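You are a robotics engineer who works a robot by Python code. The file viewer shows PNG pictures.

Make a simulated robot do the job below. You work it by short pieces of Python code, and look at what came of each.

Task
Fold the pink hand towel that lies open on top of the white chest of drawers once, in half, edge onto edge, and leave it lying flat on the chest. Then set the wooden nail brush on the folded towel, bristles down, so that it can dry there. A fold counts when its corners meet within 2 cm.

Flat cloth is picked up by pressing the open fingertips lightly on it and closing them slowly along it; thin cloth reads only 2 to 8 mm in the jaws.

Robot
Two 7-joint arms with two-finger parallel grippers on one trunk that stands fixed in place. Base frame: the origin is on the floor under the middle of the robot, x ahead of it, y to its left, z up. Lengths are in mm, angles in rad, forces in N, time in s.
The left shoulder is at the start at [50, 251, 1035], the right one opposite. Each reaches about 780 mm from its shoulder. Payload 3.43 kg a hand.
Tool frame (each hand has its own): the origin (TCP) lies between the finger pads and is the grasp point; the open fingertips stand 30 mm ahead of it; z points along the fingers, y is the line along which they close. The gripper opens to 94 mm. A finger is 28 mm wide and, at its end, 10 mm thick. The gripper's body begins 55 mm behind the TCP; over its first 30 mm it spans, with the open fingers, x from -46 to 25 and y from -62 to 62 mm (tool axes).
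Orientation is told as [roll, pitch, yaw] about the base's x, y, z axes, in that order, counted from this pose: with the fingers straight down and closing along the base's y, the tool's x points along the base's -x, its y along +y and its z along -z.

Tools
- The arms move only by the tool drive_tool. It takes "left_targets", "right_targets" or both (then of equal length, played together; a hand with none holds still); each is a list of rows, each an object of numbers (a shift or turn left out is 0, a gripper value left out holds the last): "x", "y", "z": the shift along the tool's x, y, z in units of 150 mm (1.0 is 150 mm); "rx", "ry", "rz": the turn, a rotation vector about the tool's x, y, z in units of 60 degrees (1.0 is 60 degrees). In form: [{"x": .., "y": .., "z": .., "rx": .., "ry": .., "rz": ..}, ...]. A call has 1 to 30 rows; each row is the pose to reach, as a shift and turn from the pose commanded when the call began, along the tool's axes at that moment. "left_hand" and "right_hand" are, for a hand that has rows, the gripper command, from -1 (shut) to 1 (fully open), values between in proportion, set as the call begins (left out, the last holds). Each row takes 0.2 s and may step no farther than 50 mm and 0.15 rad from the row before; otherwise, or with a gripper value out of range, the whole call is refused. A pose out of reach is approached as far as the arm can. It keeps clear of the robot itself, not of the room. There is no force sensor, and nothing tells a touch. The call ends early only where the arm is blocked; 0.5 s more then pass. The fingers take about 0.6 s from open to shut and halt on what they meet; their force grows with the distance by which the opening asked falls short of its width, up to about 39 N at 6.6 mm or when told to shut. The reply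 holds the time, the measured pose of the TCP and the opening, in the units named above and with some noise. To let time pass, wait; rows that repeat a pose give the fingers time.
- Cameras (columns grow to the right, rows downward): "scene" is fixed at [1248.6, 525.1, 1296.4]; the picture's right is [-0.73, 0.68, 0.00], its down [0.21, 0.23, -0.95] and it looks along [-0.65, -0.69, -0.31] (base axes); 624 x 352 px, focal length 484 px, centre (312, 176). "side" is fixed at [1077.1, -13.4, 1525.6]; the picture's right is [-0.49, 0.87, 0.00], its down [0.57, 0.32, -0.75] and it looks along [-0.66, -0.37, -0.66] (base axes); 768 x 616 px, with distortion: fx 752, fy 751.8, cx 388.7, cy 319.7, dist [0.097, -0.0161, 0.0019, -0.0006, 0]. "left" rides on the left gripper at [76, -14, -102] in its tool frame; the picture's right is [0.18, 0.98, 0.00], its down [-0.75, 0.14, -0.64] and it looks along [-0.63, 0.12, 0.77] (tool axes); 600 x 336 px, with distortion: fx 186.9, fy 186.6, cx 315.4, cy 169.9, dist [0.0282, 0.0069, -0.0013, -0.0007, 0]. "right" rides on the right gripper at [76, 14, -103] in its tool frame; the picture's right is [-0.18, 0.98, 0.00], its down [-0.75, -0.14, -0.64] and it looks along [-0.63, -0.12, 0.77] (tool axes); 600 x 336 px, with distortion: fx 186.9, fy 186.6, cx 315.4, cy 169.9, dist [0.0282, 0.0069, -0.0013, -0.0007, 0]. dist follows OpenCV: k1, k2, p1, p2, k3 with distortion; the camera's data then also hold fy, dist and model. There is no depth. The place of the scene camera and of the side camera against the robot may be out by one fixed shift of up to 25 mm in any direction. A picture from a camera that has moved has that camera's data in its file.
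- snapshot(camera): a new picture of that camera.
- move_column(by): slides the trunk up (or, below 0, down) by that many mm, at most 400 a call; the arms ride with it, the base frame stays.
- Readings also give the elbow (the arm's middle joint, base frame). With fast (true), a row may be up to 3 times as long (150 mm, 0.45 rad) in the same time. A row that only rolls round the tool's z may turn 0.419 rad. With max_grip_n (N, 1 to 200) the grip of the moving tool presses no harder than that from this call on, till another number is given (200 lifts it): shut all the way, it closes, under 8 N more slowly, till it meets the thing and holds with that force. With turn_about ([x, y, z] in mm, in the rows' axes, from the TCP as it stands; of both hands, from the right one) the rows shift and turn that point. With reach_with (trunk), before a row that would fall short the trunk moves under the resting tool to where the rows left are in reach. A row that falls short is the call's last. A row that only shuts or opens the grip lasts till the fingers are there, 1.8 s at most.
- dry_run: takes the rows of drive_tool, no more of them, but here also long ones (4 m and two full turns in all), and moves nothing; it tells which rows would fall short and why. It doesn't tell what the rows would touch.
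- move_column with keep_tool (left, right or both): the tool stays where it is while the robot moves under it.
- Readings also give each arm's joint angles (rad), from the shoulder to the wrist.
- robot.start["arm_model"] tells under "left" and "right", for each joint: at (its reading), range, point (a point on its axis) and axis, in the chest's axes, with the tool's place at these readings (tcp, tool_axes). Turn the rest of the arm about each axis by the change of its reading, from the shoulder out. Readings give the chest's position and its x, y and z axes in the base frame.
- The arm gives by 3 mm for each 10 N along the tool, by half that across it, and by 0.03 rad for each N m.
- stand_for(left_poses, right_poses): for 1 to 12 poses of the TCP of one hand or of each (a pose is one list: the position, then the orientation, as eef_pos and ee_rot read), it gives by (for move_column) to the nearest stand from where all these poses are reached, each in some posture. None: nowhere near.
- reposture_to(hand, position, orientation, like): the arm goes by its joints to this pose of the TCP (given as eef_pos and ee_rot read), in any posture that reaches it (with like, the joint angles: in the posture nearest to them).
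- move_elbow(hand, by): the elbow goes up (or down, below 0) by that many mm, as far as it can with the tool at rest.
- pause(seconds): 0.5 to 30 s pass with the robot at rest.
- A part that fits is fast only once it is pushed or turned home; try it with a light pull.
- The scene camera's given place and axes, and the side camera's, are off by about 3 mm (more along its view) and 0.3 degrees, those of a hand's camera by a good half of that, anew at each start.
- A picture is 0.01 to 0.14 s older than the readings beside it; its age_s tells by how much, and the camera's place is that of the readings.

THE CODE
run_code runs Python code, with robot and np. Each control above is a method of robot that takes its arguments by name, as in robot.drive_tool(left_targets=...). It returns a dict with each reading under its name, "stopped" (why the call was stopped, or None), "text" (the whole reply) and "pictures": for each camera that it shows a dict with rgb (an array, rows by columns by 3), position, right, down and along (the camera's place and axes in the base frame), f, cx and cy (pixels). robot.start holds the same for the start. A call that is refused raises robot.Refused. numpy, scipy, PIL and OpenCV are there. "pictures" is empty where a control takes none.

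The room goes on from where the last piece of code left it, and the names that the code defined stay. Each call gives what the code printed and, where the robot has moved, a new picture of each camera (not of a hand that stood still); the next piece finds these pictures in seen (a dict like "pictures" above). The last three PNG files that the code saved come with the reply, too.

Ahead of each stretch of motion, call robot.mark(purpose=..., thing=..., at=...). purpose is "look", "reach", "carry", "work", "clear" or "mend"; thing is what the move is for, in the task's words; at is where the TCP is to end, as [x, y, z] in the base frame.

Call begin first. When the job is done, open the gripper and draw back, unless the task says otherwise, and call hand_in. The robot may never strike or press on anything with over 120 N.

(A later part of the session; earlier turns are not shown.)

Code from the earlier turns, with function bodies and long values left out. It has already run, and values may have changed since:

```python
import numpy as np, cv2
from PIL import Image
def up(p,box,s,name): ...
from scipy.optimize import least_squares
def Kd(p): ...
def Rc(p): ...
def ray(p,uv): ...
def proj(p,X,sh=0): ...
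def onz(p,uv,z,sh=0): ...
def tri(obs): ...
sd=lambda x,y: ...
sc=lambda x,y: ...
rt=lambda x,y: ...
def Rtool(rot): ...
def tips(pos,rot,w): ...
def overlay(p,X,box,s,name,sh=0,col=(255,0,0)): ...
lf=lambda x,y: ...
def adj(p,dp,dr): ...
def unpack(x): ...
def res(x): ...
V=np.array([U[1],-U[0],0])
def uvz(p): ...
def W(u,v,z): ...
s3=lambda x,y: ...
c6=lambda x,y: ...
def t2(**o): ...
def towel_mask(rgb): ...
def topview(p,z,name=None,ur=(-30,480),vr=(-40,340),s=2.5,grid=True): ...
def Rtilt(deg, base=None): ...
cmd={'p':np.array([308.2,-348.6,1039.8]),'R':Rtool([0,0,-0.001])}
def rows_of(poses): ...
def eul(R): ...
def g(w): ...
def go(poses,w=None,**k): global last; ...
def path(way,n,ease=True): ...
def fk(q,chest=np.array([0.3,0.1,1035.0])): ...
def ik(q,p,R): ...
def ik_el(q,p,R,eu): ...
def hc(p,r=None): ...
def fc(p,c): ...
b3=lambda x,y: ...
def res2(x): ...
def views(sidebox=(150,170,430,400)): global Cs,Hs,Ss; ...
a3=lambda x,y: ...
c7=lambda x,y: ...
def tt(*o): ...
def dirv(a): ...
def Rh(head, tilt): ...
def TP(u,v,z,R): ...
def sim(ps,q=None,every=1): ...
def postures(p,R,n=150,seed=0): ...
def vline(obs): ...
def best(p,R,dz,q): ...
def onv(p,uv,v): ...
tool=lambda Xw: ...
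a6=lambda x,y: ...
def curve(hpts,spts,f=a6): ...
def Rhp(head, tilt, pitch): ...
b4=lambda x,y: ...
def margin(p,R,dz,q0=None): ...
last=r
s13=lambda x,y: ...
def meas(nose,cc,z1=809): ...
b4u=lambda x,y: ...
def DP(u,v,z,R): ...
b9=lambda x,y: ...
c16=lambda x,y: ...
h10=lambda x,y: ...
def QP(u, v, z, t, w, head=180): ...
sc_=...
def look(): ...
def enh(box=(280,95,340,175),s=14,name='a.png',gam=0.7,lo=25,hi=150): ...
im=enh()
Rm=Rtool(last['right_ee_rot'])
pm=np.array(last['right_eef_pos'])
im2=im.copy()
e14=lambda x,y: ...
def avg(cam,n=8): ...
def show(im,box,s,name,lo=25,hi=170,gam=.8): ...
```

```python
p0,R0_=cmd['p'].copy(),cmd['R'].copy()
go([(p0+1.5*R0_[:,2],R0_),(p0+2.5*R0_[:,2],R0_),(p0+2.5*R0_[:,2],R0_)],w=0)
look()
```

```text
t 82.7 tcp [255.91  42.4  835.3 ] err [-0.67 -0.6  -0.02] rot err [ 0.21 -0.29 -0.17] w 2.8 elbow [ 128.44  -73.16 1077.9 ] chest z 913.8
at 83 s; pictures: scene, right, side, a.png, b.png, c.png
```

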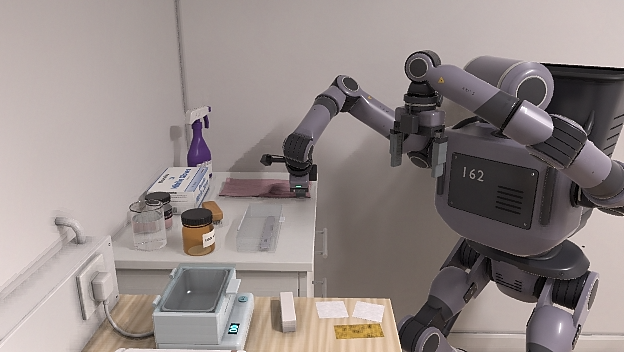

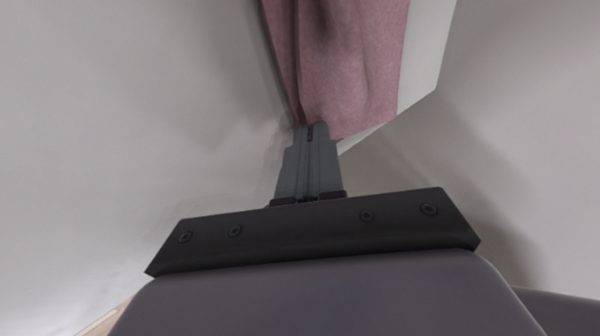

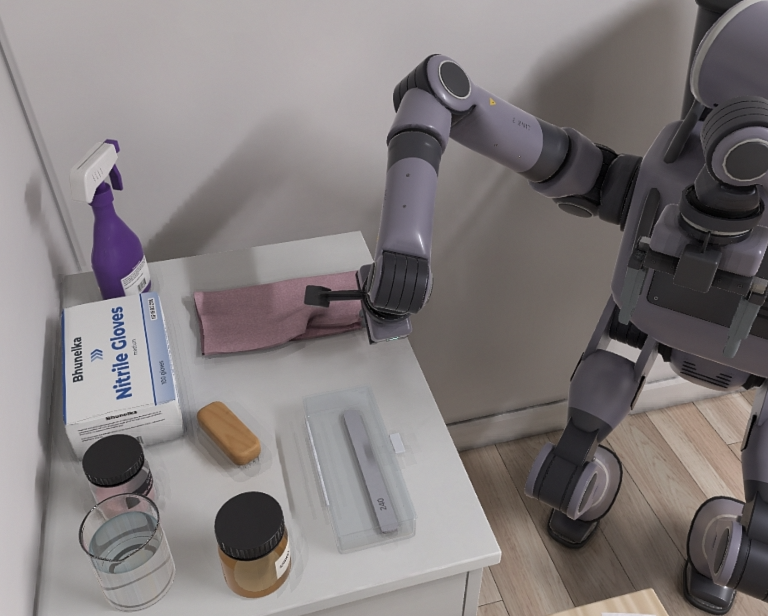

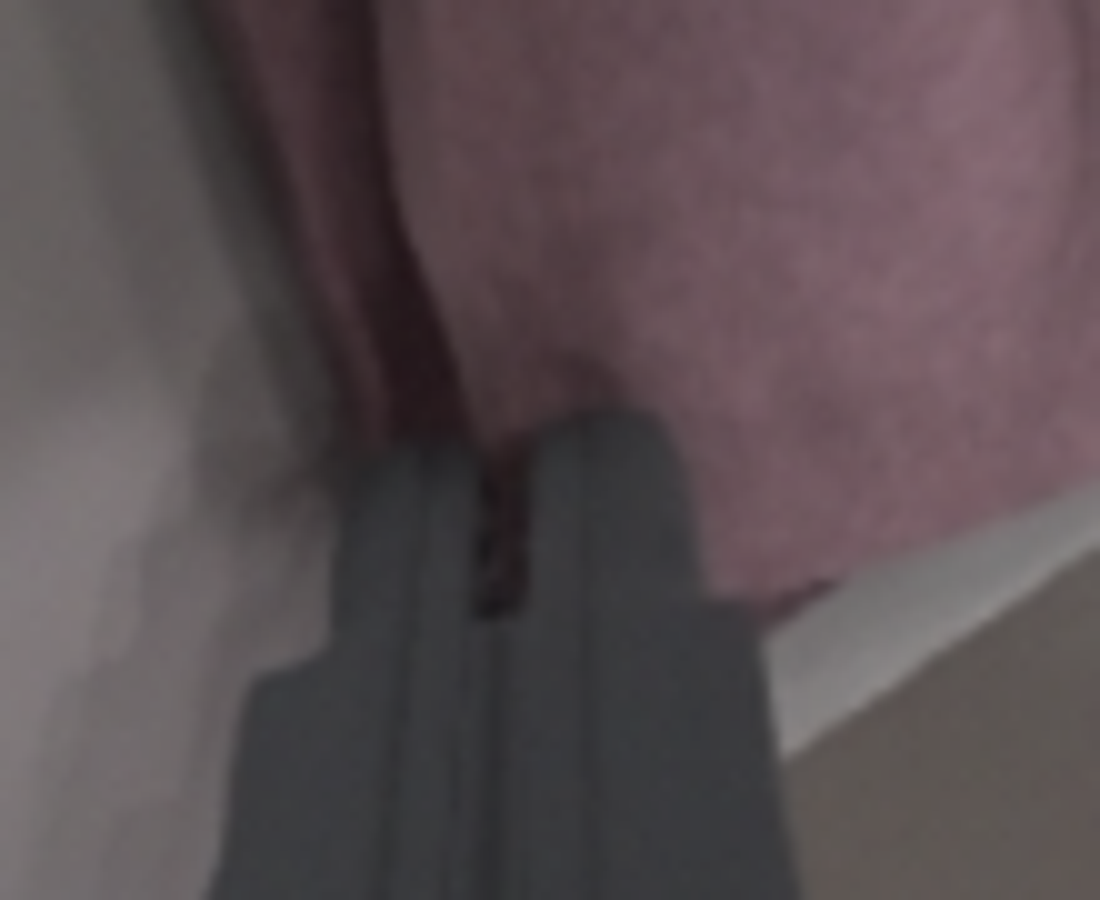

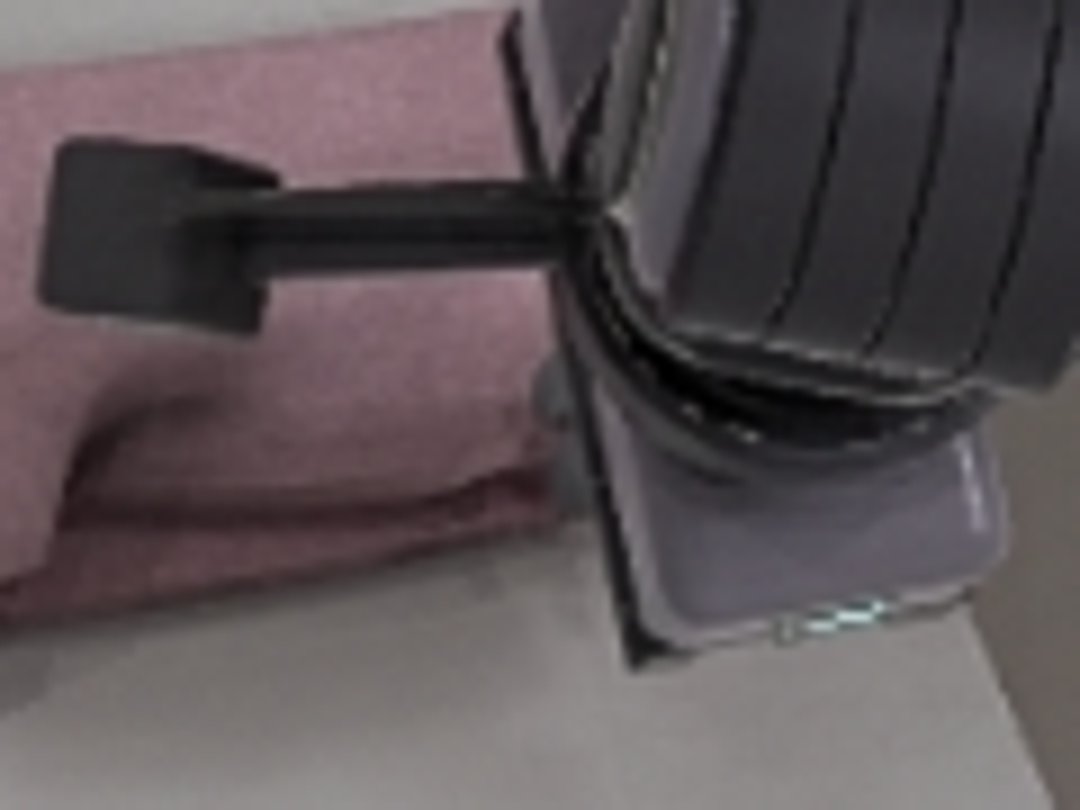

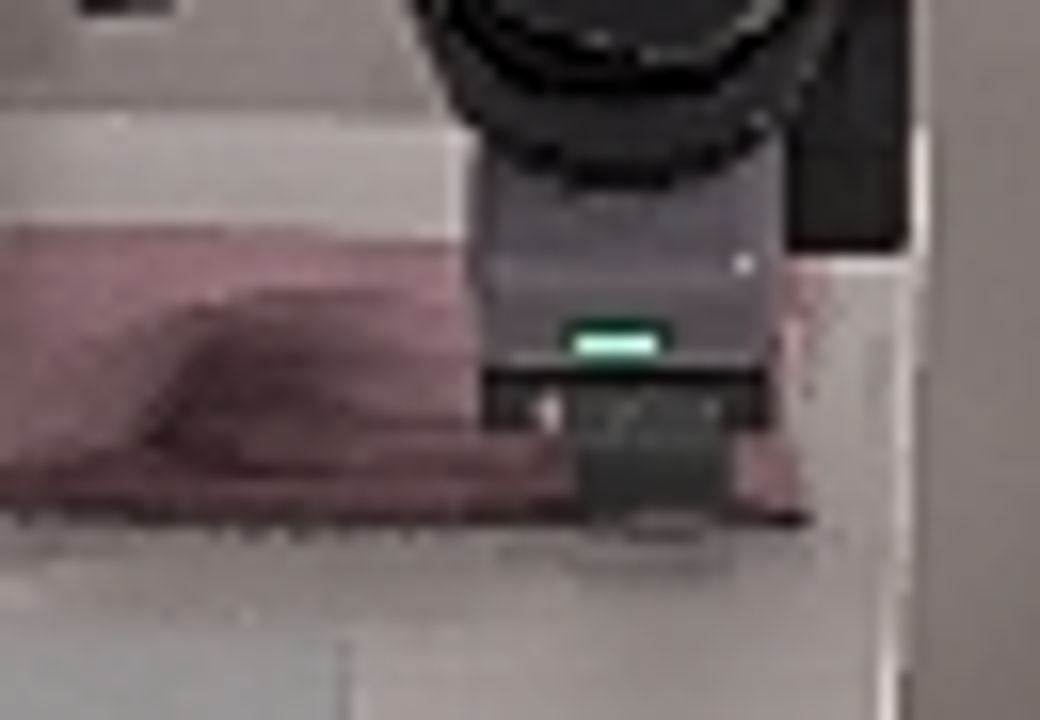

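```python
RK=Rh(180,40)
robot.mark(purpose='work',thing='front corner of the pink hand towel',at=list(map(float,TP(248,16,822,RK)[0])))
go(path([TP(241,40,821,RK),TP(246,30,825,RK),TP(247.5,20,824,RK)],7))
look();up(Ss,(180,240,440,380),4,'b.png');up(Cs,(210,150,330,210),9,'c.png');up(Hs,(200,0,440,170),5,'a.png')
```

```text
max step 6.6 0.0
t 84.5 tcp [265.09  20.68 847.7 ] err [-1.7   0.68  0.72] rot err [ 0.13 -0.37 -0.17] w 2.8 elbow [ 134.14  -79.92 1086.1 ] chest z 913.8
at 84 s; pictures: scene, right, side, b.png, c.png, a.png
```

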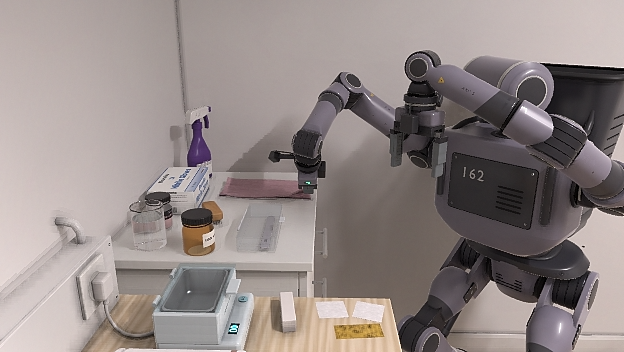

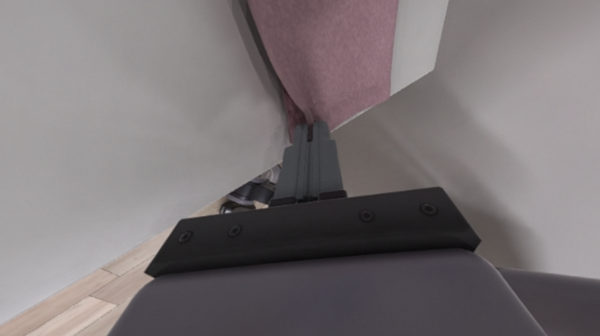

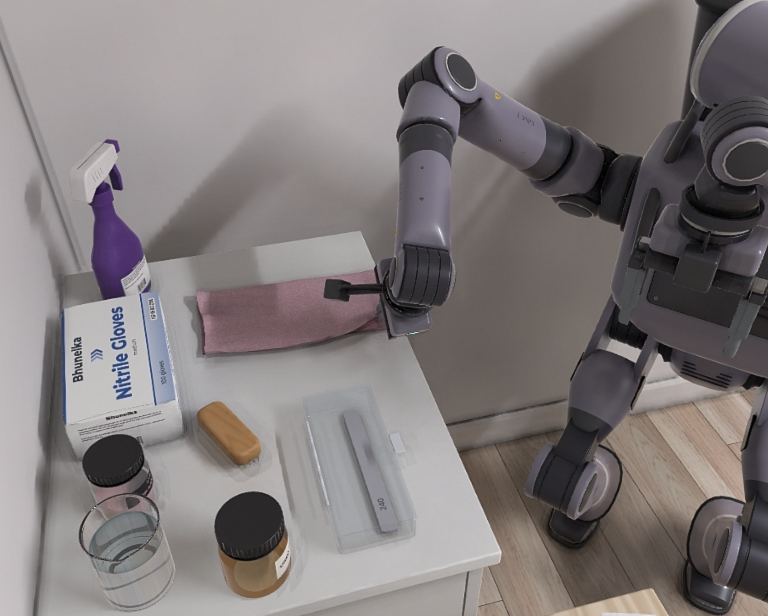

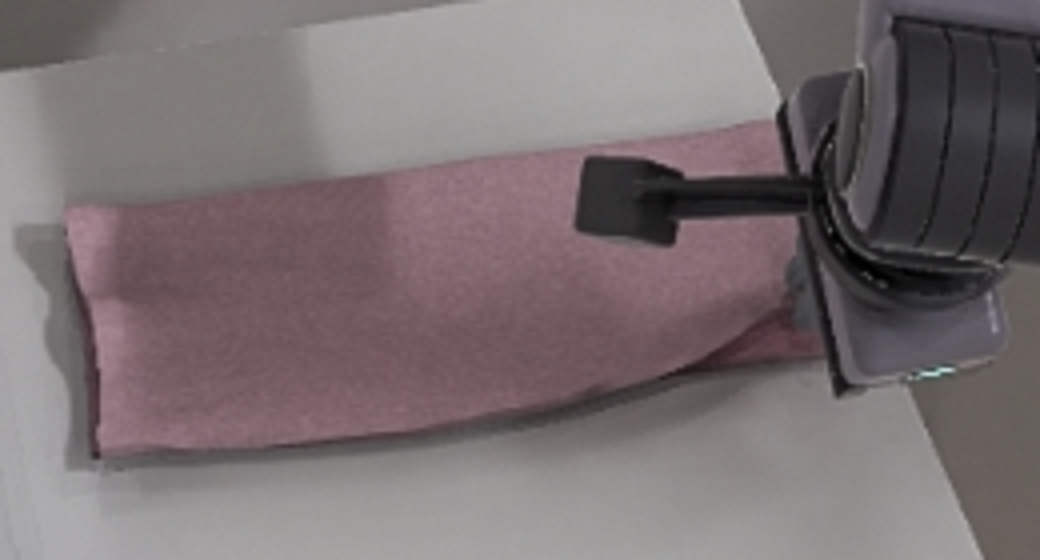

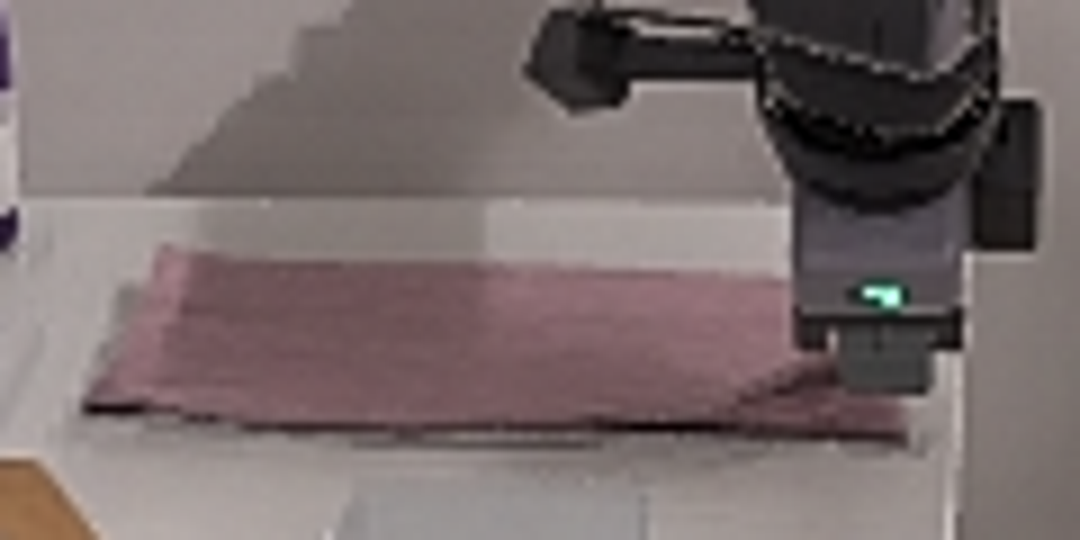

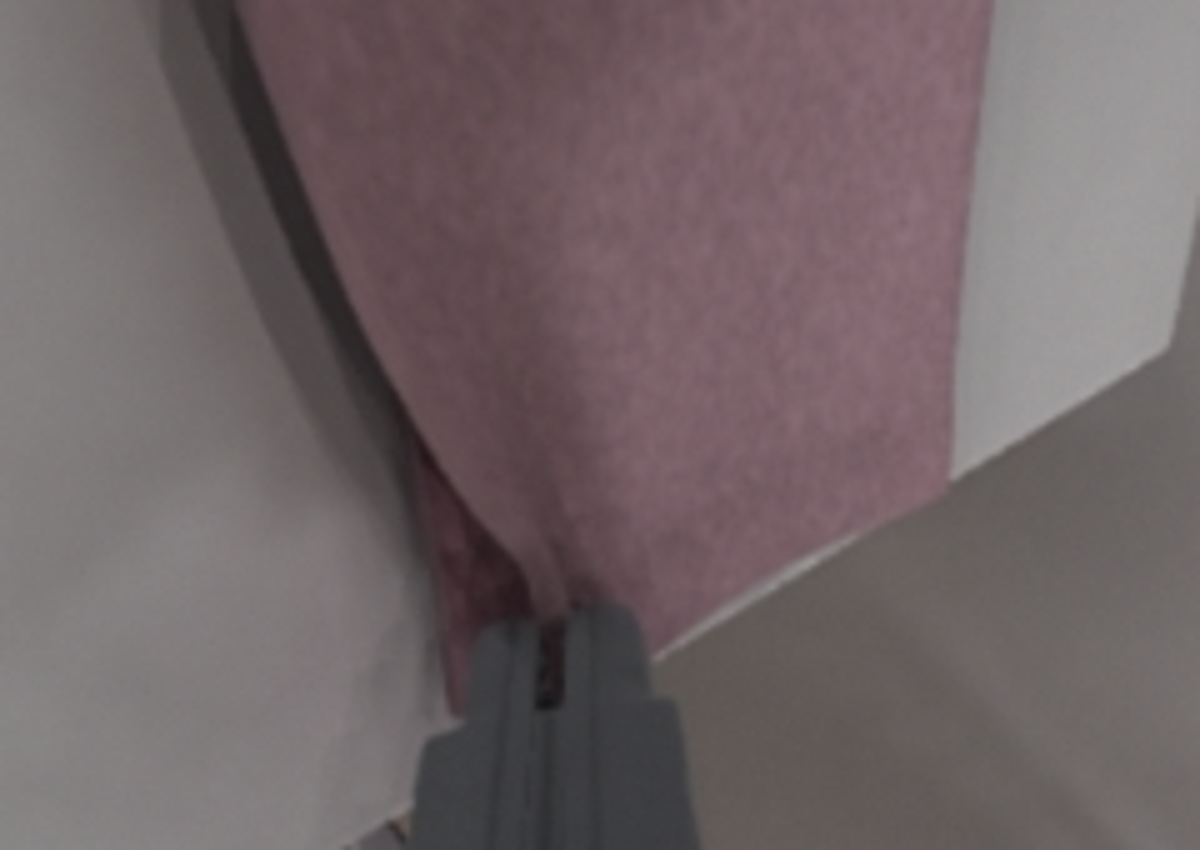

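```python
h5=lambda x,y:(200+x/5-.5,y/5-.5)
s4=lambda x,y:(180+x/4-.5,240+y/4-.5)
c9=lambda x,y:(210+x/9-.5,150+y/9-.5)
print('B',tt((Hs,h5(452,716)),(Cs,c9(907,434))), uvz(onz(Hs,h5(452,716),803)))
print('F',uvz(onz(Hs,h5(948,488),813)))
print('D',tt((Ss,s4(100,452)),(Cs,c9(88,402))),uvz(onz(Ss,s4(100,452),809)))
print('C',uvz(onz(Ss,s4(92,458),798)))
print('foldback',uvz(onz(Ss,s4(65,207),812)))
print('edge',[uvz(onz(Ss,s4(*q),809)).round(0) for q in [(200,446),(300,440),(400,430),(500,412),(600,388)]])
print('lower edge',[uvz(onz(Ss,s4(*q),798)).round(0) for q in [(700,370),(800,358)]])
topview(Ss,808,'a.png',ur=(80,320),vr=(-20,300),s=3)
show(avg('side'),(185,280,235,365),12,'b.png')
```

```text
B (array([257.77,  15.42, 805.11]), [array([0.8, 0.7]), array([-0.2,  0.2])]) [257.24  15.12 803.  ]
F [129.3    8.61 813.  ]
D (array([239.07, 272.48, 806.33]), [array([-0.1,  0. ]), array([ 0.1, -0. ])]) [241.96 272.26 809.  ]
C [232.07 275.74 798.  ]
foldback [111.23 272.15 812.  ]
edge [array([248., 240., 809.]), array([254., 208., 809.]), array([259., 175., 809.]), array([259., 141., 809.]), array([257., 105., 809.])]
lower edge [array([245.,  68., 798.]), array([249.,  32., 798.])]
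at 84 s; pictures: a.png, b.png
```

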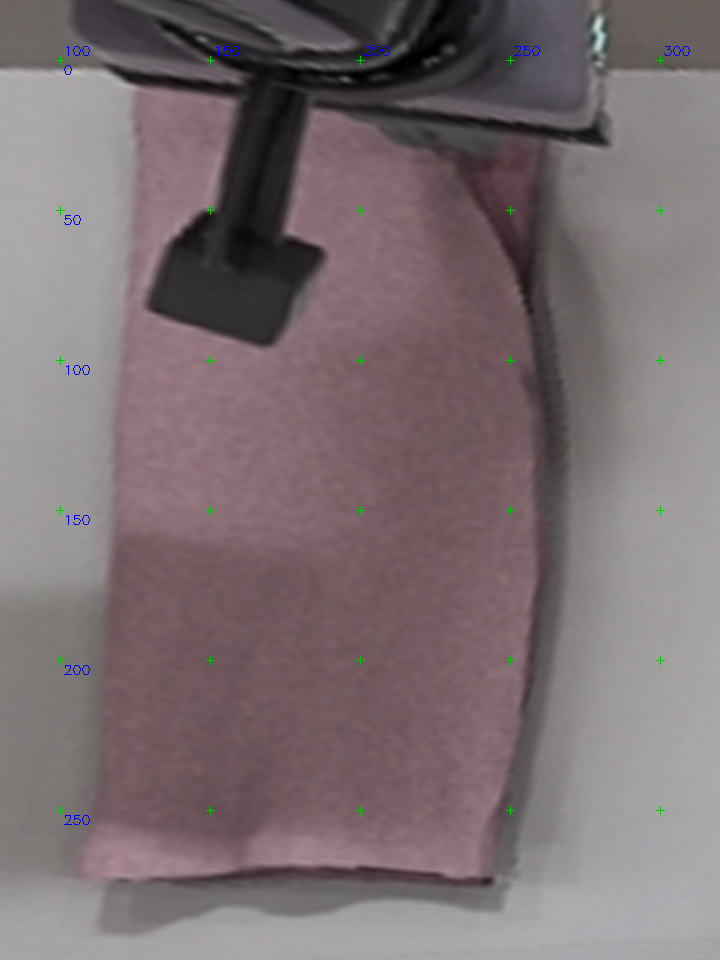

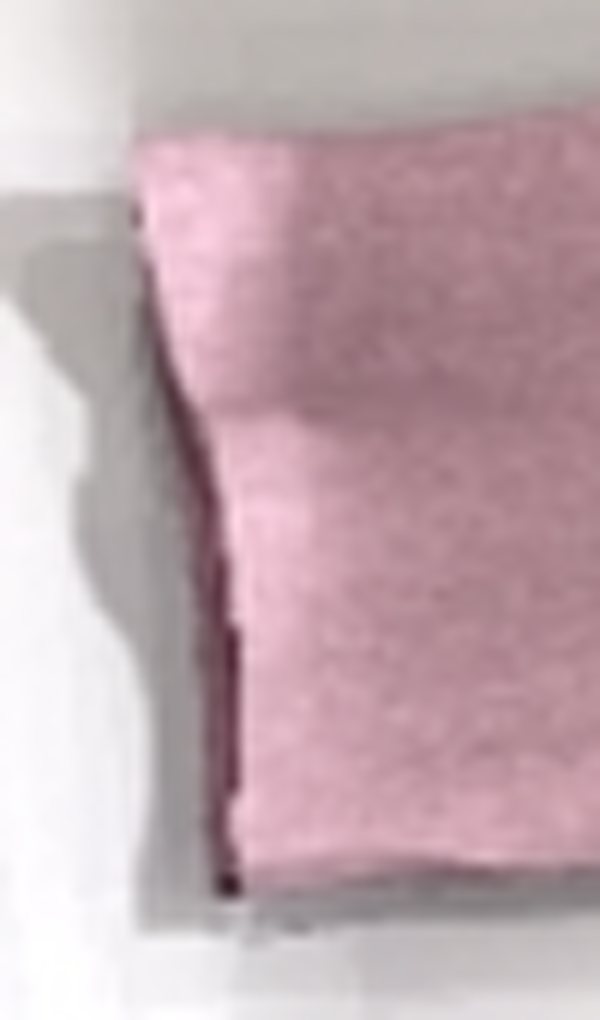

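```python
robot.mark(purpose='work',thing='front corner of the pink hand towel',at=list(map(float,TP(249.5,16.5,814,RK)[0])))
go(path([TP(249,17.5,819,RK),TP(249.5,16.5,813.5,RK)],4))
robot.mark(purpose='clear',thing='pink hand towel',at=list(map(float,TP(285,22,850,RK)[0])))
go([TP(249.5,16.5,814,RK),TP(249.5,16.5,815,RK),TP(250,16.5,816,RK)],w=14)
go(path([TP(262,16.5,820,RK),TP(274,17,830,RK),TP(285,22,850,RK)],6))
look();up(Ss,(180,240,440,380),4,'b.png');up(Cs,(210,150,330,210),9,'c.png');up(Hs,(200,0,440,170),5,'a.png')
```

```text
max step 3.5 0.0
t 85.6 tcp [267.8   16.59 836.8 ] err [-0.99  0.09  0.32] rot err [ 0.21 -0.29 -0.17] w 2.8 elbow [ 133.99  -78.79 1085.6 ] chest z 913.8
t 86.7 tcp [268.58  16.38 839.4 ] err [-0.71 -0.12  0.42] rot err [-0.2   0.03 -0.11] w 14.6 elbow [ 139.43  -78.54 1082.4 ] chest z 913.8
max step 11.4 0.0
t 88.3 tcp [303.41  21.74 873.1 ] err [-0.88 -0.26  0.12] rot err [-0.2   0.03 -0.11] w 14.6 elbow [ 163.19  -78.83 1080.  ] chest z 913.3
at 88 s; pictures: scene, right, side, b.png, c.png, a.png
```

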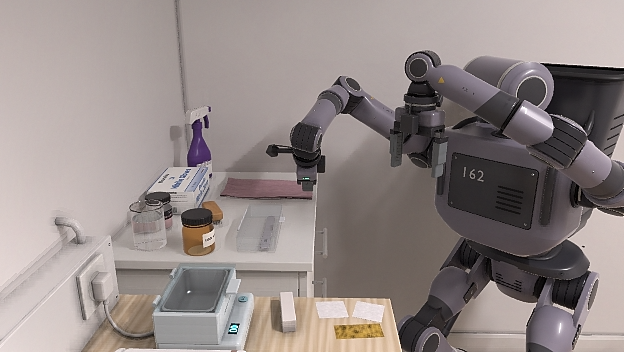

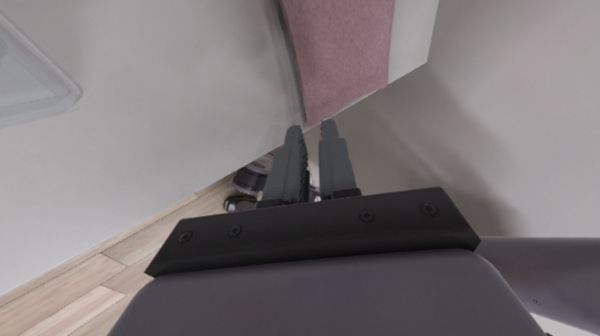

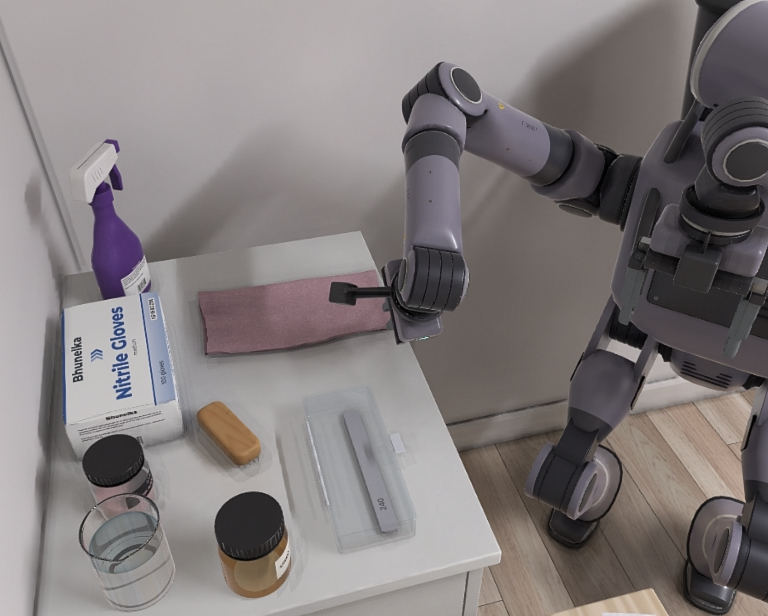

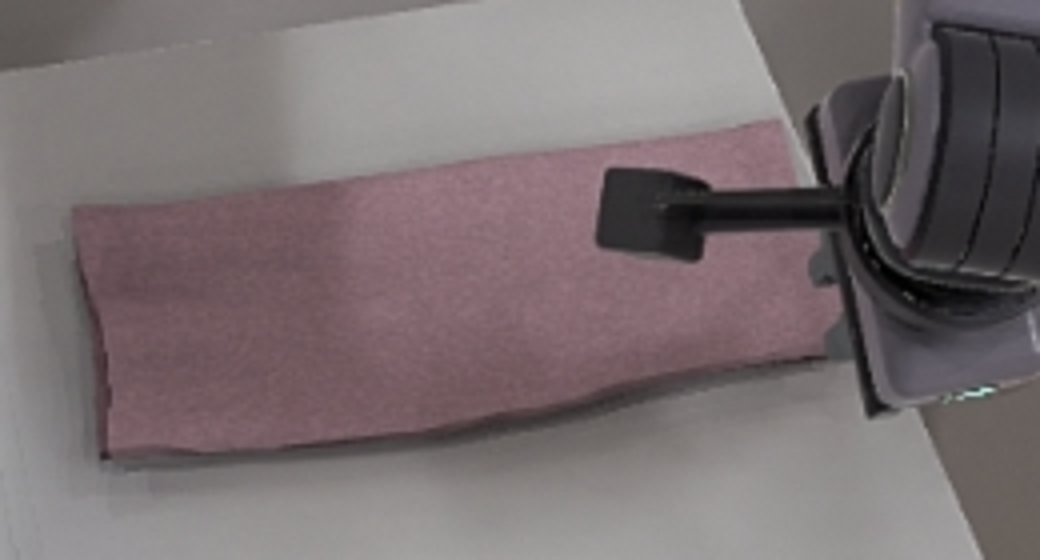

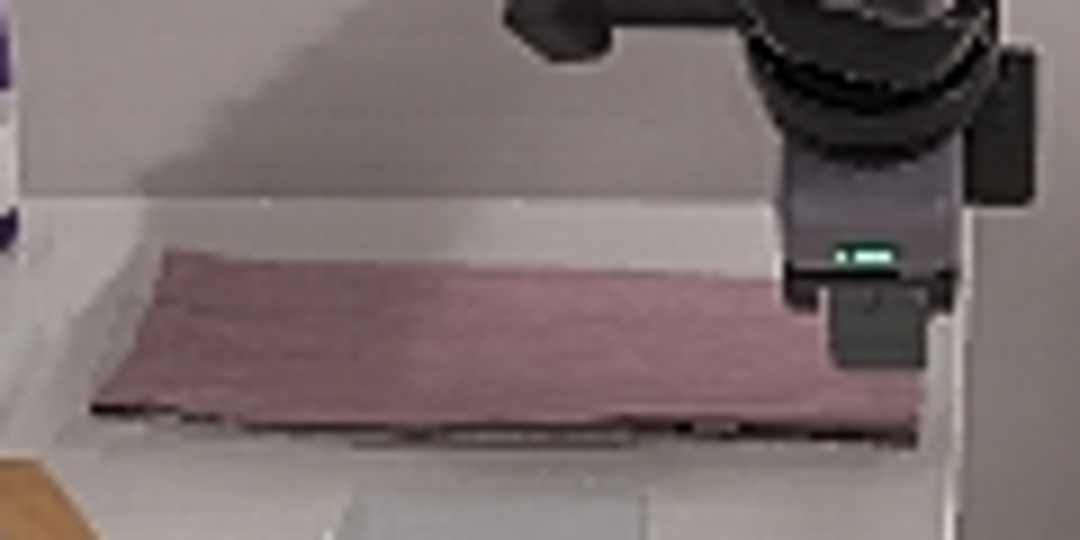

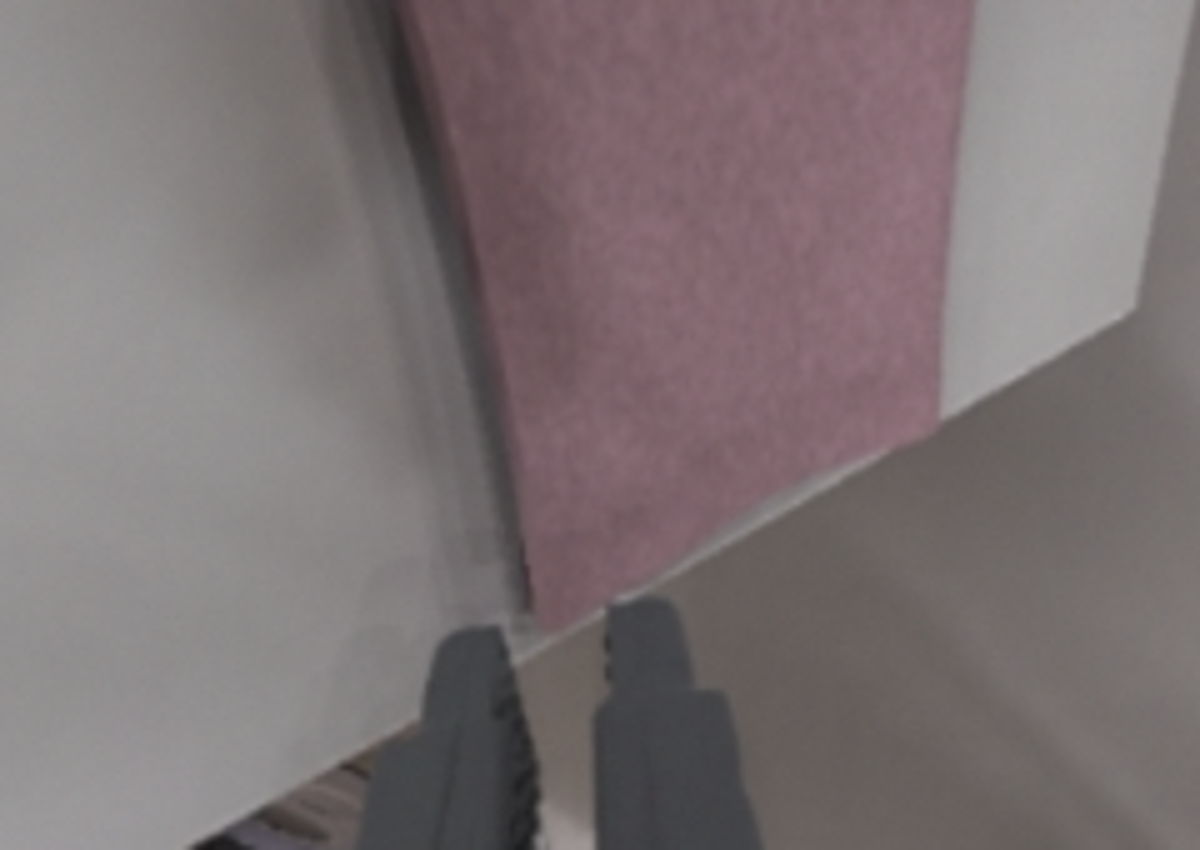

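```python
print('A',tt((Hs,h5(537,632)),(Cs,c9(918,428))),uvz(onz(Hs,h5(537,632),809)))
print('B',uvz(onz(Hs,h5(527,608),800)),uvz(onz(Cs,c9(915,442),799)))
print('F',uvz(onz(Hs,h5(938,432),813)))
sa=avg('side');ca=avg('scene')
show(sa,(170,380,290,490),9,'a.png',lo=0,hi=220,gam=1);show(ca,(175,185,245,235),14,'b.png',lo=0,hi=220,gam=1)
topview(Ss,836,'c.png',ur=(320,520),vr=(170,400),s=4)
```

```text
A (array([260.68,  10.3 , 809.66]), [array([-0.9, -0.9]), array([ 0.4, -0.3])]) [259.49   8.55 809.  ]
B [254.86   9.59 800.  ] [246.92  12.57 799.  ]
F [127.16   4.19 813.  ]
at 88 s; pictures: a.png, b.png, c.png
```

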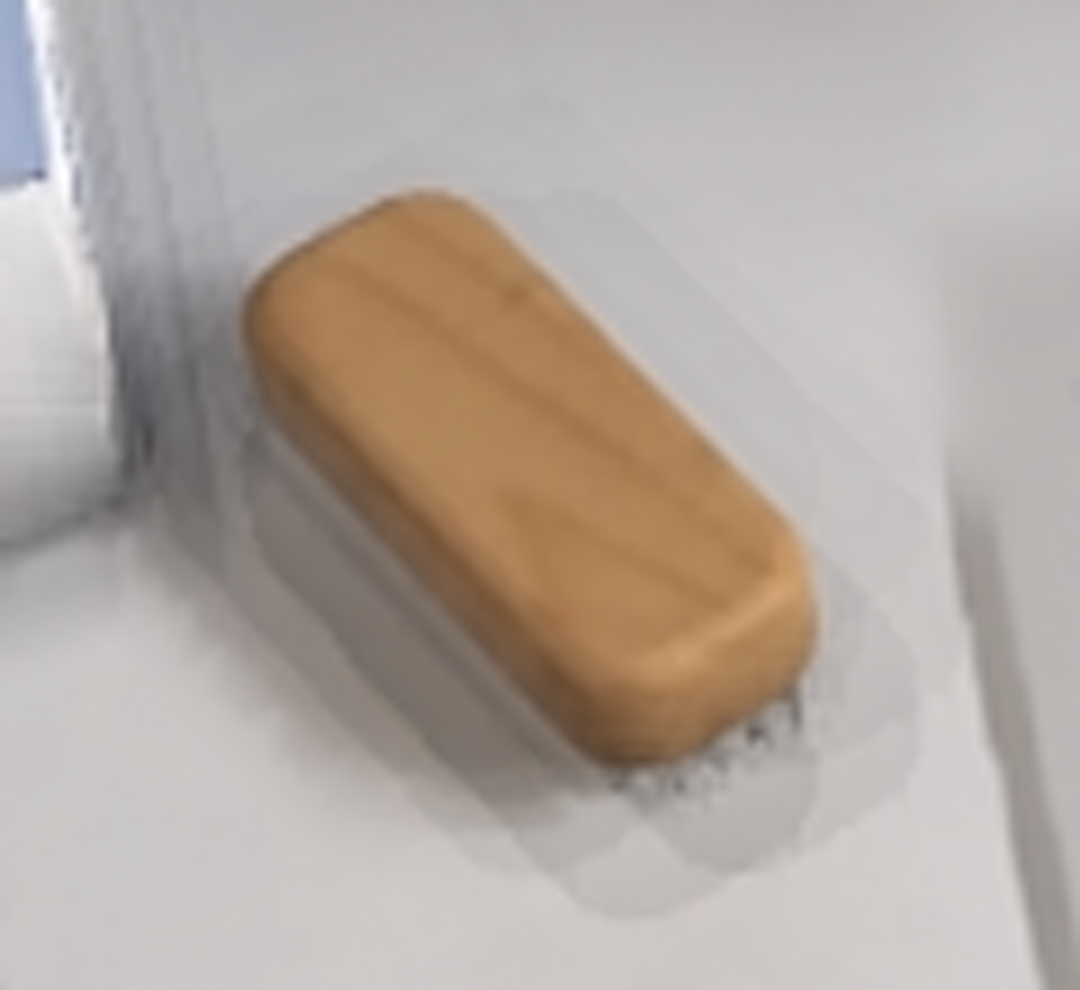

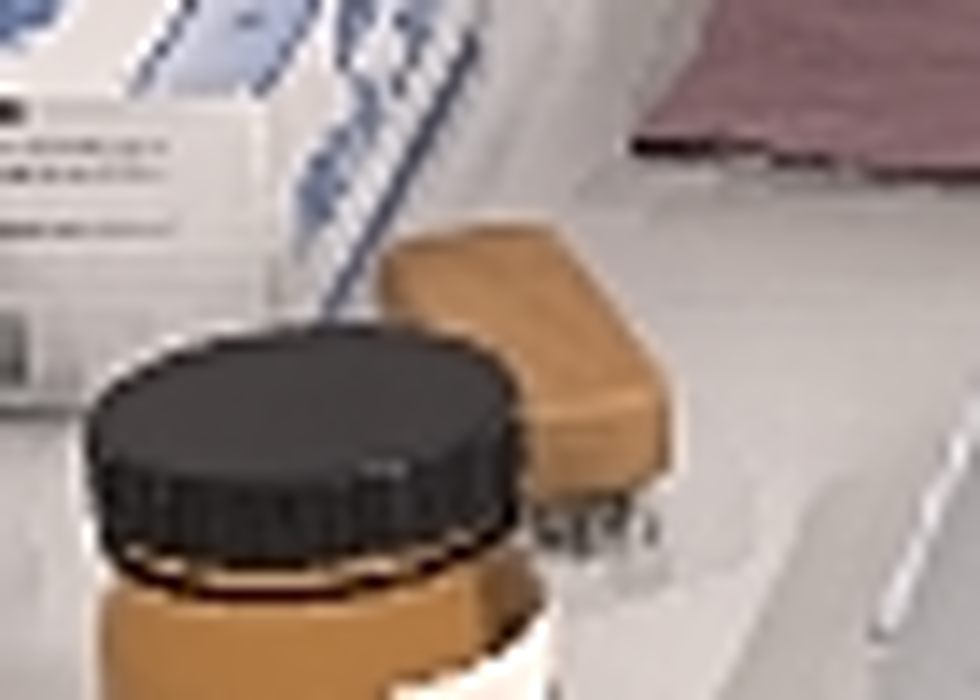

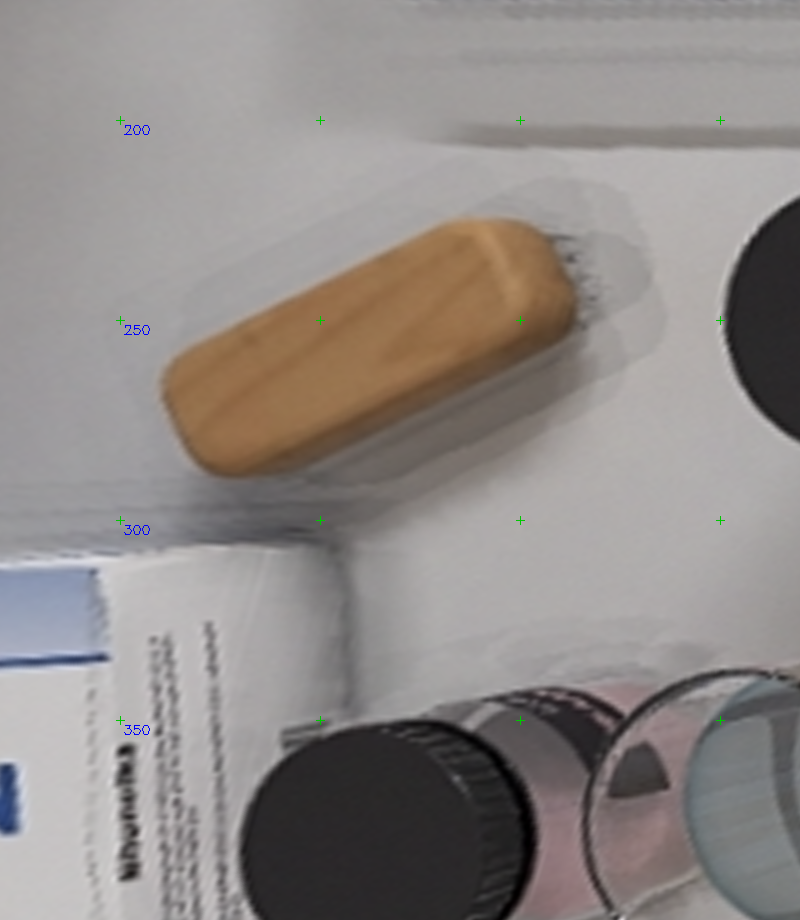

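```python
sb=lambda x,y:(170+x/9-.5,380+y/9-.5)
cb=lambda x,y:(175+x/14-.5,185+y/14-.5)
def block(par):
    u,v,hd,L,Wd,zt,zb,r=par
    a=dirv(hd);b=dirv(hd+90);P_=[]
    for sx in(-1,1):
        for sy in(-1,1):
            for th in np.linspace(0,np.pi/2,8):
                for z,ins in ((zt,2.5),(zt-0.8,0.8),(zt-2.5,0),(zb+1,0),(zb,1)):
                    P_.append(W(u,v,z)+a*sx*(L/2-r+(r-ins)*np.cos(th))+b*sy*(Wd/2-r+(r-ins)*np.sin(th)))
    return np.array(P_)
def prj(cam,Xs):
    K,d=Kd(cam); c=(Xs-np.array(cam['position']))@Rc(cam).T
    x=c[:,0]/c[:,2];y=c[:,1]/c[:,2];r2=x*x+y*y;k=1+d[0]*r2+d[1]*r2*r2
    return np.c_[K[0,0]*(x*k+2*d[2]*x*y+d[3]*(r2+2*x*x))+K[0,2],K[1,1]*(y*k+d[2]*(r2+2*y*y)+2*d[3]*x*y)+K[1,2]]
so_=[sb(*q) for q in [(243,320),(262,283),(330,232),(400,196),(440,192),(480,212),(560,290),(660,392),(770,502),(808,560),(818,630),(795,685),(720,735),(660,765),(610,762),(560,722),(450,610),(330,487),(265,405)]]
co_=[cb(*q) for q in [(378,262),(400,243),(470,230),(540,226),(565,245),(610,305),(660,370),(670,410),(668,465),(635,492),(560,500),(385,305)]]
def resb(par):
    Xs=block(par);out=[]
    for cam,ob in ((Ss,so_),(Cs,co_)):
        hull=cv2.convexHull((prj(cam,Xs)*100).astype(np.float32))
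        out+=[cv2.pointPolygonTest(hull,(float(o[0]*100),float(o[1]*100)),True)/100 for o in ob]
    return np.array(out)
fb=least_squares(resb,[405,254,-24,92,36,836,816,10],diff_step=None,x_scale=1,jac=lambda p:np.array([(resb(p+.2*e)-resb(p-.2*e))/.4 for e in np.eye(8)]).T)
print(fb.x.round(1),np.abs(fb.fun).max().round(2))
print('bristle foot',tt((Ss,sb(710,795)),(Cs,cb(595,552))))
qn=np.array(last['right_joint angles'])
for t in (-15,-22,-30,-36):
    R=Rh(-114.5,t);p,_=TP(406,259,818,R)
    print(t,[margin(p,R,dz)[0] for dz in (-120,-160,-200)],margin(p,R,-120)[1].round(2))
```

```text
[401.2 256.9 -26.5  93.2  34.5 832.7 814.1  10.9] 0.67
bristle foot (array([442.13, 238.68, 803.18]), [array([ 2.3, -1.8]), array([-1.3,  0.5])])
-15 [None, None, None] [-1.29  2.79  0.52  0.14  2.55 -1.42 -1.54]
-22 [np.float64(-0.015), np.float64(-0.053), None] [-1.17  2.58  0.84  0.59  2.07 -1.22 -1.29]
-30 [np.float64(0.104), np.float64(0.101), np.float64(0.075)] [-1.05  2.46  0.77  0.92  1.92 -1.01 -1.09]
-36 [np.float64(0.164), np.float64(0.17), np.float64(0.158)] [-0.99  2.4   0.73  1.09  1.78 -0.88 -0.94]
at 88 s; pictures: none, as the robot has not moved
```

```python
HB=-116
RL=Rh(HB,-30)
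bc=W(402.5,256,824)                 # block centre
tipB=bc+6.5*RL[:,2]; print('tip',uvz(tipB))
gp=(tipB-30*RL[:,2],RL)
preB=(gp[0]-38*RL[:,2],RL)
ps=path([TP(335,110,885,Rh(-150,5)),TP(372,200,885,Rh(-120,-24)),preB],14)
print(robot.dry_run(right_targets=rows_of(ps+[gp]))['text'])
up120=lambda L:[(p+[0,0,120],R) for p,R in L]
q=sim(up120(ps+[gp]),every=2)
sv=dict(cmd)
for hd in (-100,-116,-150):
    cmd['p'],cmd['R']=gp
    Rp=Rh(hd,-30)
    c=path([(gp[0]+[0,0,35]-15*V,RL),TP(290,195,870,Rh((hd+HB)/2,-30)),TP(187,150,850,Rp),TP(187,150,828,Rp)],12)
    print(hd);sim(up120(c),q=q,every=4)
cmd.update(sv)
```

```text
tip [403.92 258.92 818.37]
max step 21.1 0.177
every row is in reach
tip [288.72  28.55 974.3 ] wrist [ 421.92   31.9  1149.36] el [ 159.03  -76.33 1199.19] [-0.81  2.55  0.69  1.41  2.05 -1.97 -1.88]
tip [300.95  49.92 987.2 ] wrist [ 405.33   61.08 1180.54] el [ 151.5   -75.14 1198.44] [-0.8   2.52  0.71  1.28  2.08 -1.93 -1.85]
tip [ 318.86   81.19 1000.75] wrist [ 377.77   95.58 1212.23] el [ 143.56  -72.17 1194.58] [-0.8   2.49  0.74  1.12  2.13 -1.85 -1.79]
tip [ 339.4   119.97 1004.88] wrist [ 346.51  121.1  1224.76] el [ 131.36  -67.7  1187.69] [-0.81  2.44  0.77  1.03  2.15 -1.69 -1.65]
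tip [ 355.74  161.86 1004.8 ] wrist [ 329.44  122.44 1219.64] el [ 114.62  -67.4  1186.14] [-0.78  2.39  0.75  1.09  2.08 -1.44 -1.4 ]
tip [ 372.43  200.9  1004.95] wrist [ 327.56  122.88 1205.69] el [ 110.88  -66.6  1184.28] [-0.78  2.38  0.72  1.13  1.99 -1.22 -1.16]
tip [389.42 231.61 981.81] wrist [ 341.8   137.64 1174.95] el [ 130.55  -59.01 1172.06] [-0.87  2.42  0.71  1.06  1.96 -1.09 -1.11]
tip [403.92 258.92 938.37] wrist [ 355.67  160.04 1128.88] el [ 156.66  -48.28 1146.36] [-1.03  2.46  0.73  0.93  1.97 -0.99 -1.13]
max step 39.1 0.038
-100
tip [405.75 252.63 955.21] wrist [ 357.5   153.75 1145.72] el [ 154.96  -51.69 1154.8 ] [-0.99  2.47  0.72  0.95  1.97 -1.02 -1.12]
tip [336.03 213.17 988.05] wrist [ 296.88  110.34 1178.56] el [  73.18  -71.98 1183.23] [-0.67  2.28  0.59  1.33  1.83 -1.09 -0.9 ]
tip [204.07 157.3  980.84] wrist [ 180.24   49.89 1171.35] el [ -55.59 -106.41 1114.27] [-0.04  1.82  0.29  1.77  1.49 -1.39 -0.74]
tip [187. 150. 948.] wrist [ 167.86   41.65 1138.51] el [ -66.64 -102.47 1051.67] [ 0.14  1.61  0.18  1.86  1.29 -1.53 -0.71]
max step 41.0 0.0
-116
tip [405.93 253.44 953.3 ] wrist [ 357.68  154.56 1143.81] el [ 155.6   -51.28 1153.74] [-0.99  2.47  0.73  0.94  1.97 -1.01 -1.12]
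tip [339.41 214.53 987.7 ] wrist [ 291.16  115.65 1178.21] el [  69.72  -69.47 1177.41] [-0.68  2.25  0.62  1.31  1.85 -1.08 -1.02]
tip [202.72 156.89 980.26] wrist [ 154.47   58.01 1170.77] el [ -64.01 -102.57 1071.84] [-0.02  1.67  0.39  1.75  1.47 -1.46 -1.05]
tip [187. 150. 948.] wrist [ 138.75   51.12 1138.51] el [ -63.43 -101.69 1000.39] [ 0.06  1.42  0.42  1.83  1.28 -1.61 -1.1 ]
max step 38.9 0.079
-150
tip [405.65 251.51 957.83] wrist [ 357.4   152.63 1148.34] el [ 154.26  -52.26 1156.21] [-0.98  2.47  0.72  0.95  1.97 -1.02 -1.12]
tip [333.44 211.51 988.37] wrist [ 266.74  124.01 1178.88] el [  51.12  -67.22 1163.26] [-0.69  2.17  0.68  1.31  1.89 -1.09 -1.28]
tip [204.6  158.42 981.46] wrist [ 115.02   94.55 1171.98] el [ -63.62 -100.15 1055.85] [-0.23  1.61  0.64  1.58  1.69 -1.46 -1.69]
tip [187. 150. 948.] wrist [  91.72   94.99 1138.52] el [ -70.85 -106.95 1011.64] [-0.2   1.46  0.66  1.62  1.62 -1.53 -1.83]
at 88 s; pictures: scene, side
```

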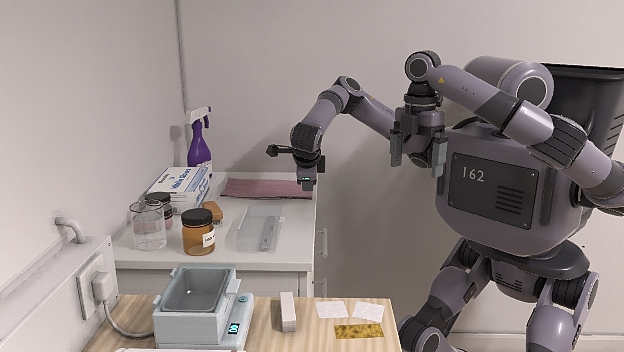

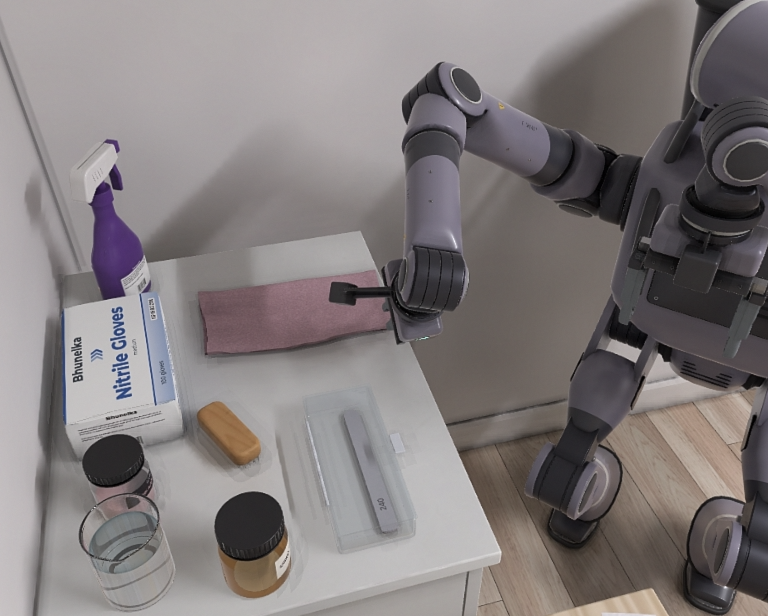

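```python
import io,contextlib
def quiet(f,*a,**k):
    with contextlib.redirect_stdout(io.StringIO()): return f(*a,**k)
def elb(L,q):
    out=[]
    for p,R in L:
        q=ik(q,p+[0,0,120],R);t,Rr,pp_,ax=fk(q);out.append(uvz(pp_[3])-[0,0,120])
    return np.array(out),q
qg=q.copy();sv=dict(cmd)
for tl in (-30,0):
  for hd in (-50,-70,-90,-116,-150,-180):
    row=[]
    for vv in (150,175,200):
        cmd['p'],cmd['R']=gp
        Rp=Rh(hd,tl)
        c=quiet(path,[(gp[0]+[0,0,35]-15*V,RL),TP(290,(vv+245)/2,868,Rh((hd+HB)/2,(tl-30)/2)),TP(187,vv,848,Rp),TP(187,vv,828,Rp)],14)
        E_,qe=elb(c,qg);row.append((E_[:,0].min().round(0),E_[-1,2].round(0)))
    print(tl,hd,np.array(row).ravel(),qe.round(2))
cmd.update(sv)
```

```text
-30 -50 [  28. 1087.   40. 1083.   53. 1078.] [-0.53  2.29  0.25  1.43  1.71 -1.34  0.1 ]
-30 -70 [ -18. 1056.   -5. 1058.    9. 1058.] [-0.38  2.13  0.24  1.57  1.57 -1.26 -0.19]
-30 -90 [ -59.  990.  -47. 1005.  -33. 1016.] [-0.24  1.93  0.27  1.63  1.48 -1.25 -0.57]
-30 -116 [-66. 882. -66. 919. -59. 952.] [-0.19  1.68  0.42  1.6   1.49 -1.31 -1.17]
-30 -150 [-71. 892. -66. 922. -54. 947.] [-0.44  1.67  0.68  1.35  1.83 -1.34 -2.  ]
-30 -180 [-56. 941. -38. 960. -14. 974.] [-0.79  1.85  0.86  0.97  2.19 -1.51 -2.73]
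0 -50 [  14. 1042.   37. 1041.   63. 1036.] [-0.76  2.2   0.5   0.91  2.14 -1.58 -0.37]
0 -70 [  12. 1037.   35. 1037.   61. 1033.] [-0.77  2.19  0.53  0.91  2.11 -1.59 -0.71]
0 -90 [  11. 1032.   33. 1033.   60. 1030.] [-0.78  2.18  0.57  0.91  2.08 -1.6  -1.05]
0 -116 [   9. 1026.   31. 1028.   58. 1026.] [-0.8   2.16  0.62  0.91  2.05 -1.61 -1.5 ]
0 -150 [   7. 1018.   29. 1021.   56. 1021.] [-0.82  2.15  0.69  0.91  2.   -1.64 -2.08]
0 -180 [   6. 1011.   28. 1016.   55. 1017.] [-0.85  2.13  0.75  0.91  1.96 -1.65 -2.6 ]
at 88 s; pictures: none, as the robot has not moved
```

```python
for z in (798,820,833): print(z,[uvz(onz(Ss,q_,z)).round(0) for q_ in [(304,399),(368,386),(341,553),(415,535)]])
topview(Ss,822,'a.png',ur=(300,620),vr=(40,330),s=3)
show(ca,(225,195,295,260),12,'b.png',lo=90,hi=210,gam=1)
sv=dict(cmd);cmd['p'],cmd['R']=gp
RP=Rh(3,-30)
c=path([(gp[0]+[0,0,32]-8*V,RL),TP(330,205,868,Rh(-75,-30)),TP(240,160,862,Rh(-25,-30)),TP(188,143,850,RP),TP(186,143,828,RP)],20)
E_,qe=elb(c,qg);print(E_[:,0].round(0),qe.round(2));sim(up120(c),q=qg,every=3)
cmd.update(sv)
```

```text
798 [array([351., 160., 798.]), array([351.,  76., 798.]), array([577., 163., 798.]), array([577.,  82., 798.])]
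820 [array([372., 162., 820.]), array([372.,  80., 820.]), array([590., 165., 820.]), array([591.,  86., 820.])]
833 [array([384., 163., 833.]), array([384.,  83., 833.]), array([598., 166., 833.]), array([599.,  89., 833.])]
max step 17.2 0.157
[156. 154. 153. 150. 146. 142. 138. 136. 137. 138. 139. 140. 140. 139. 135. 130. 128. 128. 128. 126.] [-0.72  2.48  0.21  1.17  2.11 -1.66  0.78]
tip [404.69 255.25 955.1 ] wrist [ 356.44  156.37 1145.61] el [ 156.02  -51.18 1153.41] [-1.    2.47  0.73  0.93  1.98 -1.02 -1.13]
tip [390.08 242.11 978.85] wrist [ 360.52  136.13 1169.36] el [ 150.3   -61.54 1175.73] [-0.89  2.49  0.65  1.02  1.92 -1.08 -0.88]
tip [348.03 215.88 987.29] wrist [ 359.1   106.42 1177.8 ] el [ 137.7   -77.12 1202.42] [-0.75  2.5   0.52  1.19  1.85 -1.19 -0.42]
tip [300.19 188.61 987.17] wrist [ 357.96   94.98 1177.69] el [ 138.27  -87.96 1217.37] [-0.68  2.54  0.41  1.26  1.88 -1.36  0.01]
tip [252.4  165.6  983.33] wrist [ 345.69  107.31 1173.85] el [ 139.78  -89.71 1219.56] [-0.67  2.55  0.33  1.23  1.97 -1.53  0.36]
tip [207.55 149.04 978.34] wrist [ 315.85  129.82 1168.86] el [ 130.36  -86.37 1215.36] [-0.67  2.52  0.25  1.19  2.05 -1.65  0.61]
tip [187.05 142.97 964.69] wrist [ 296.9   148.67 1155.22] el [ 127.55  -79.5  1205.88] [-0.7   2.5   0.22  1.14  2.11 -1.7   0.75]
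tip [186. 143. 948.] wrist [ 295.85  148.7  1138.53] el [ 126.29  -76.31 1201.19] [-0.72  2.48  0.21  1.17  2.11 -1.66  0.78]
at 88 s; pictures: a.png, b.png
```

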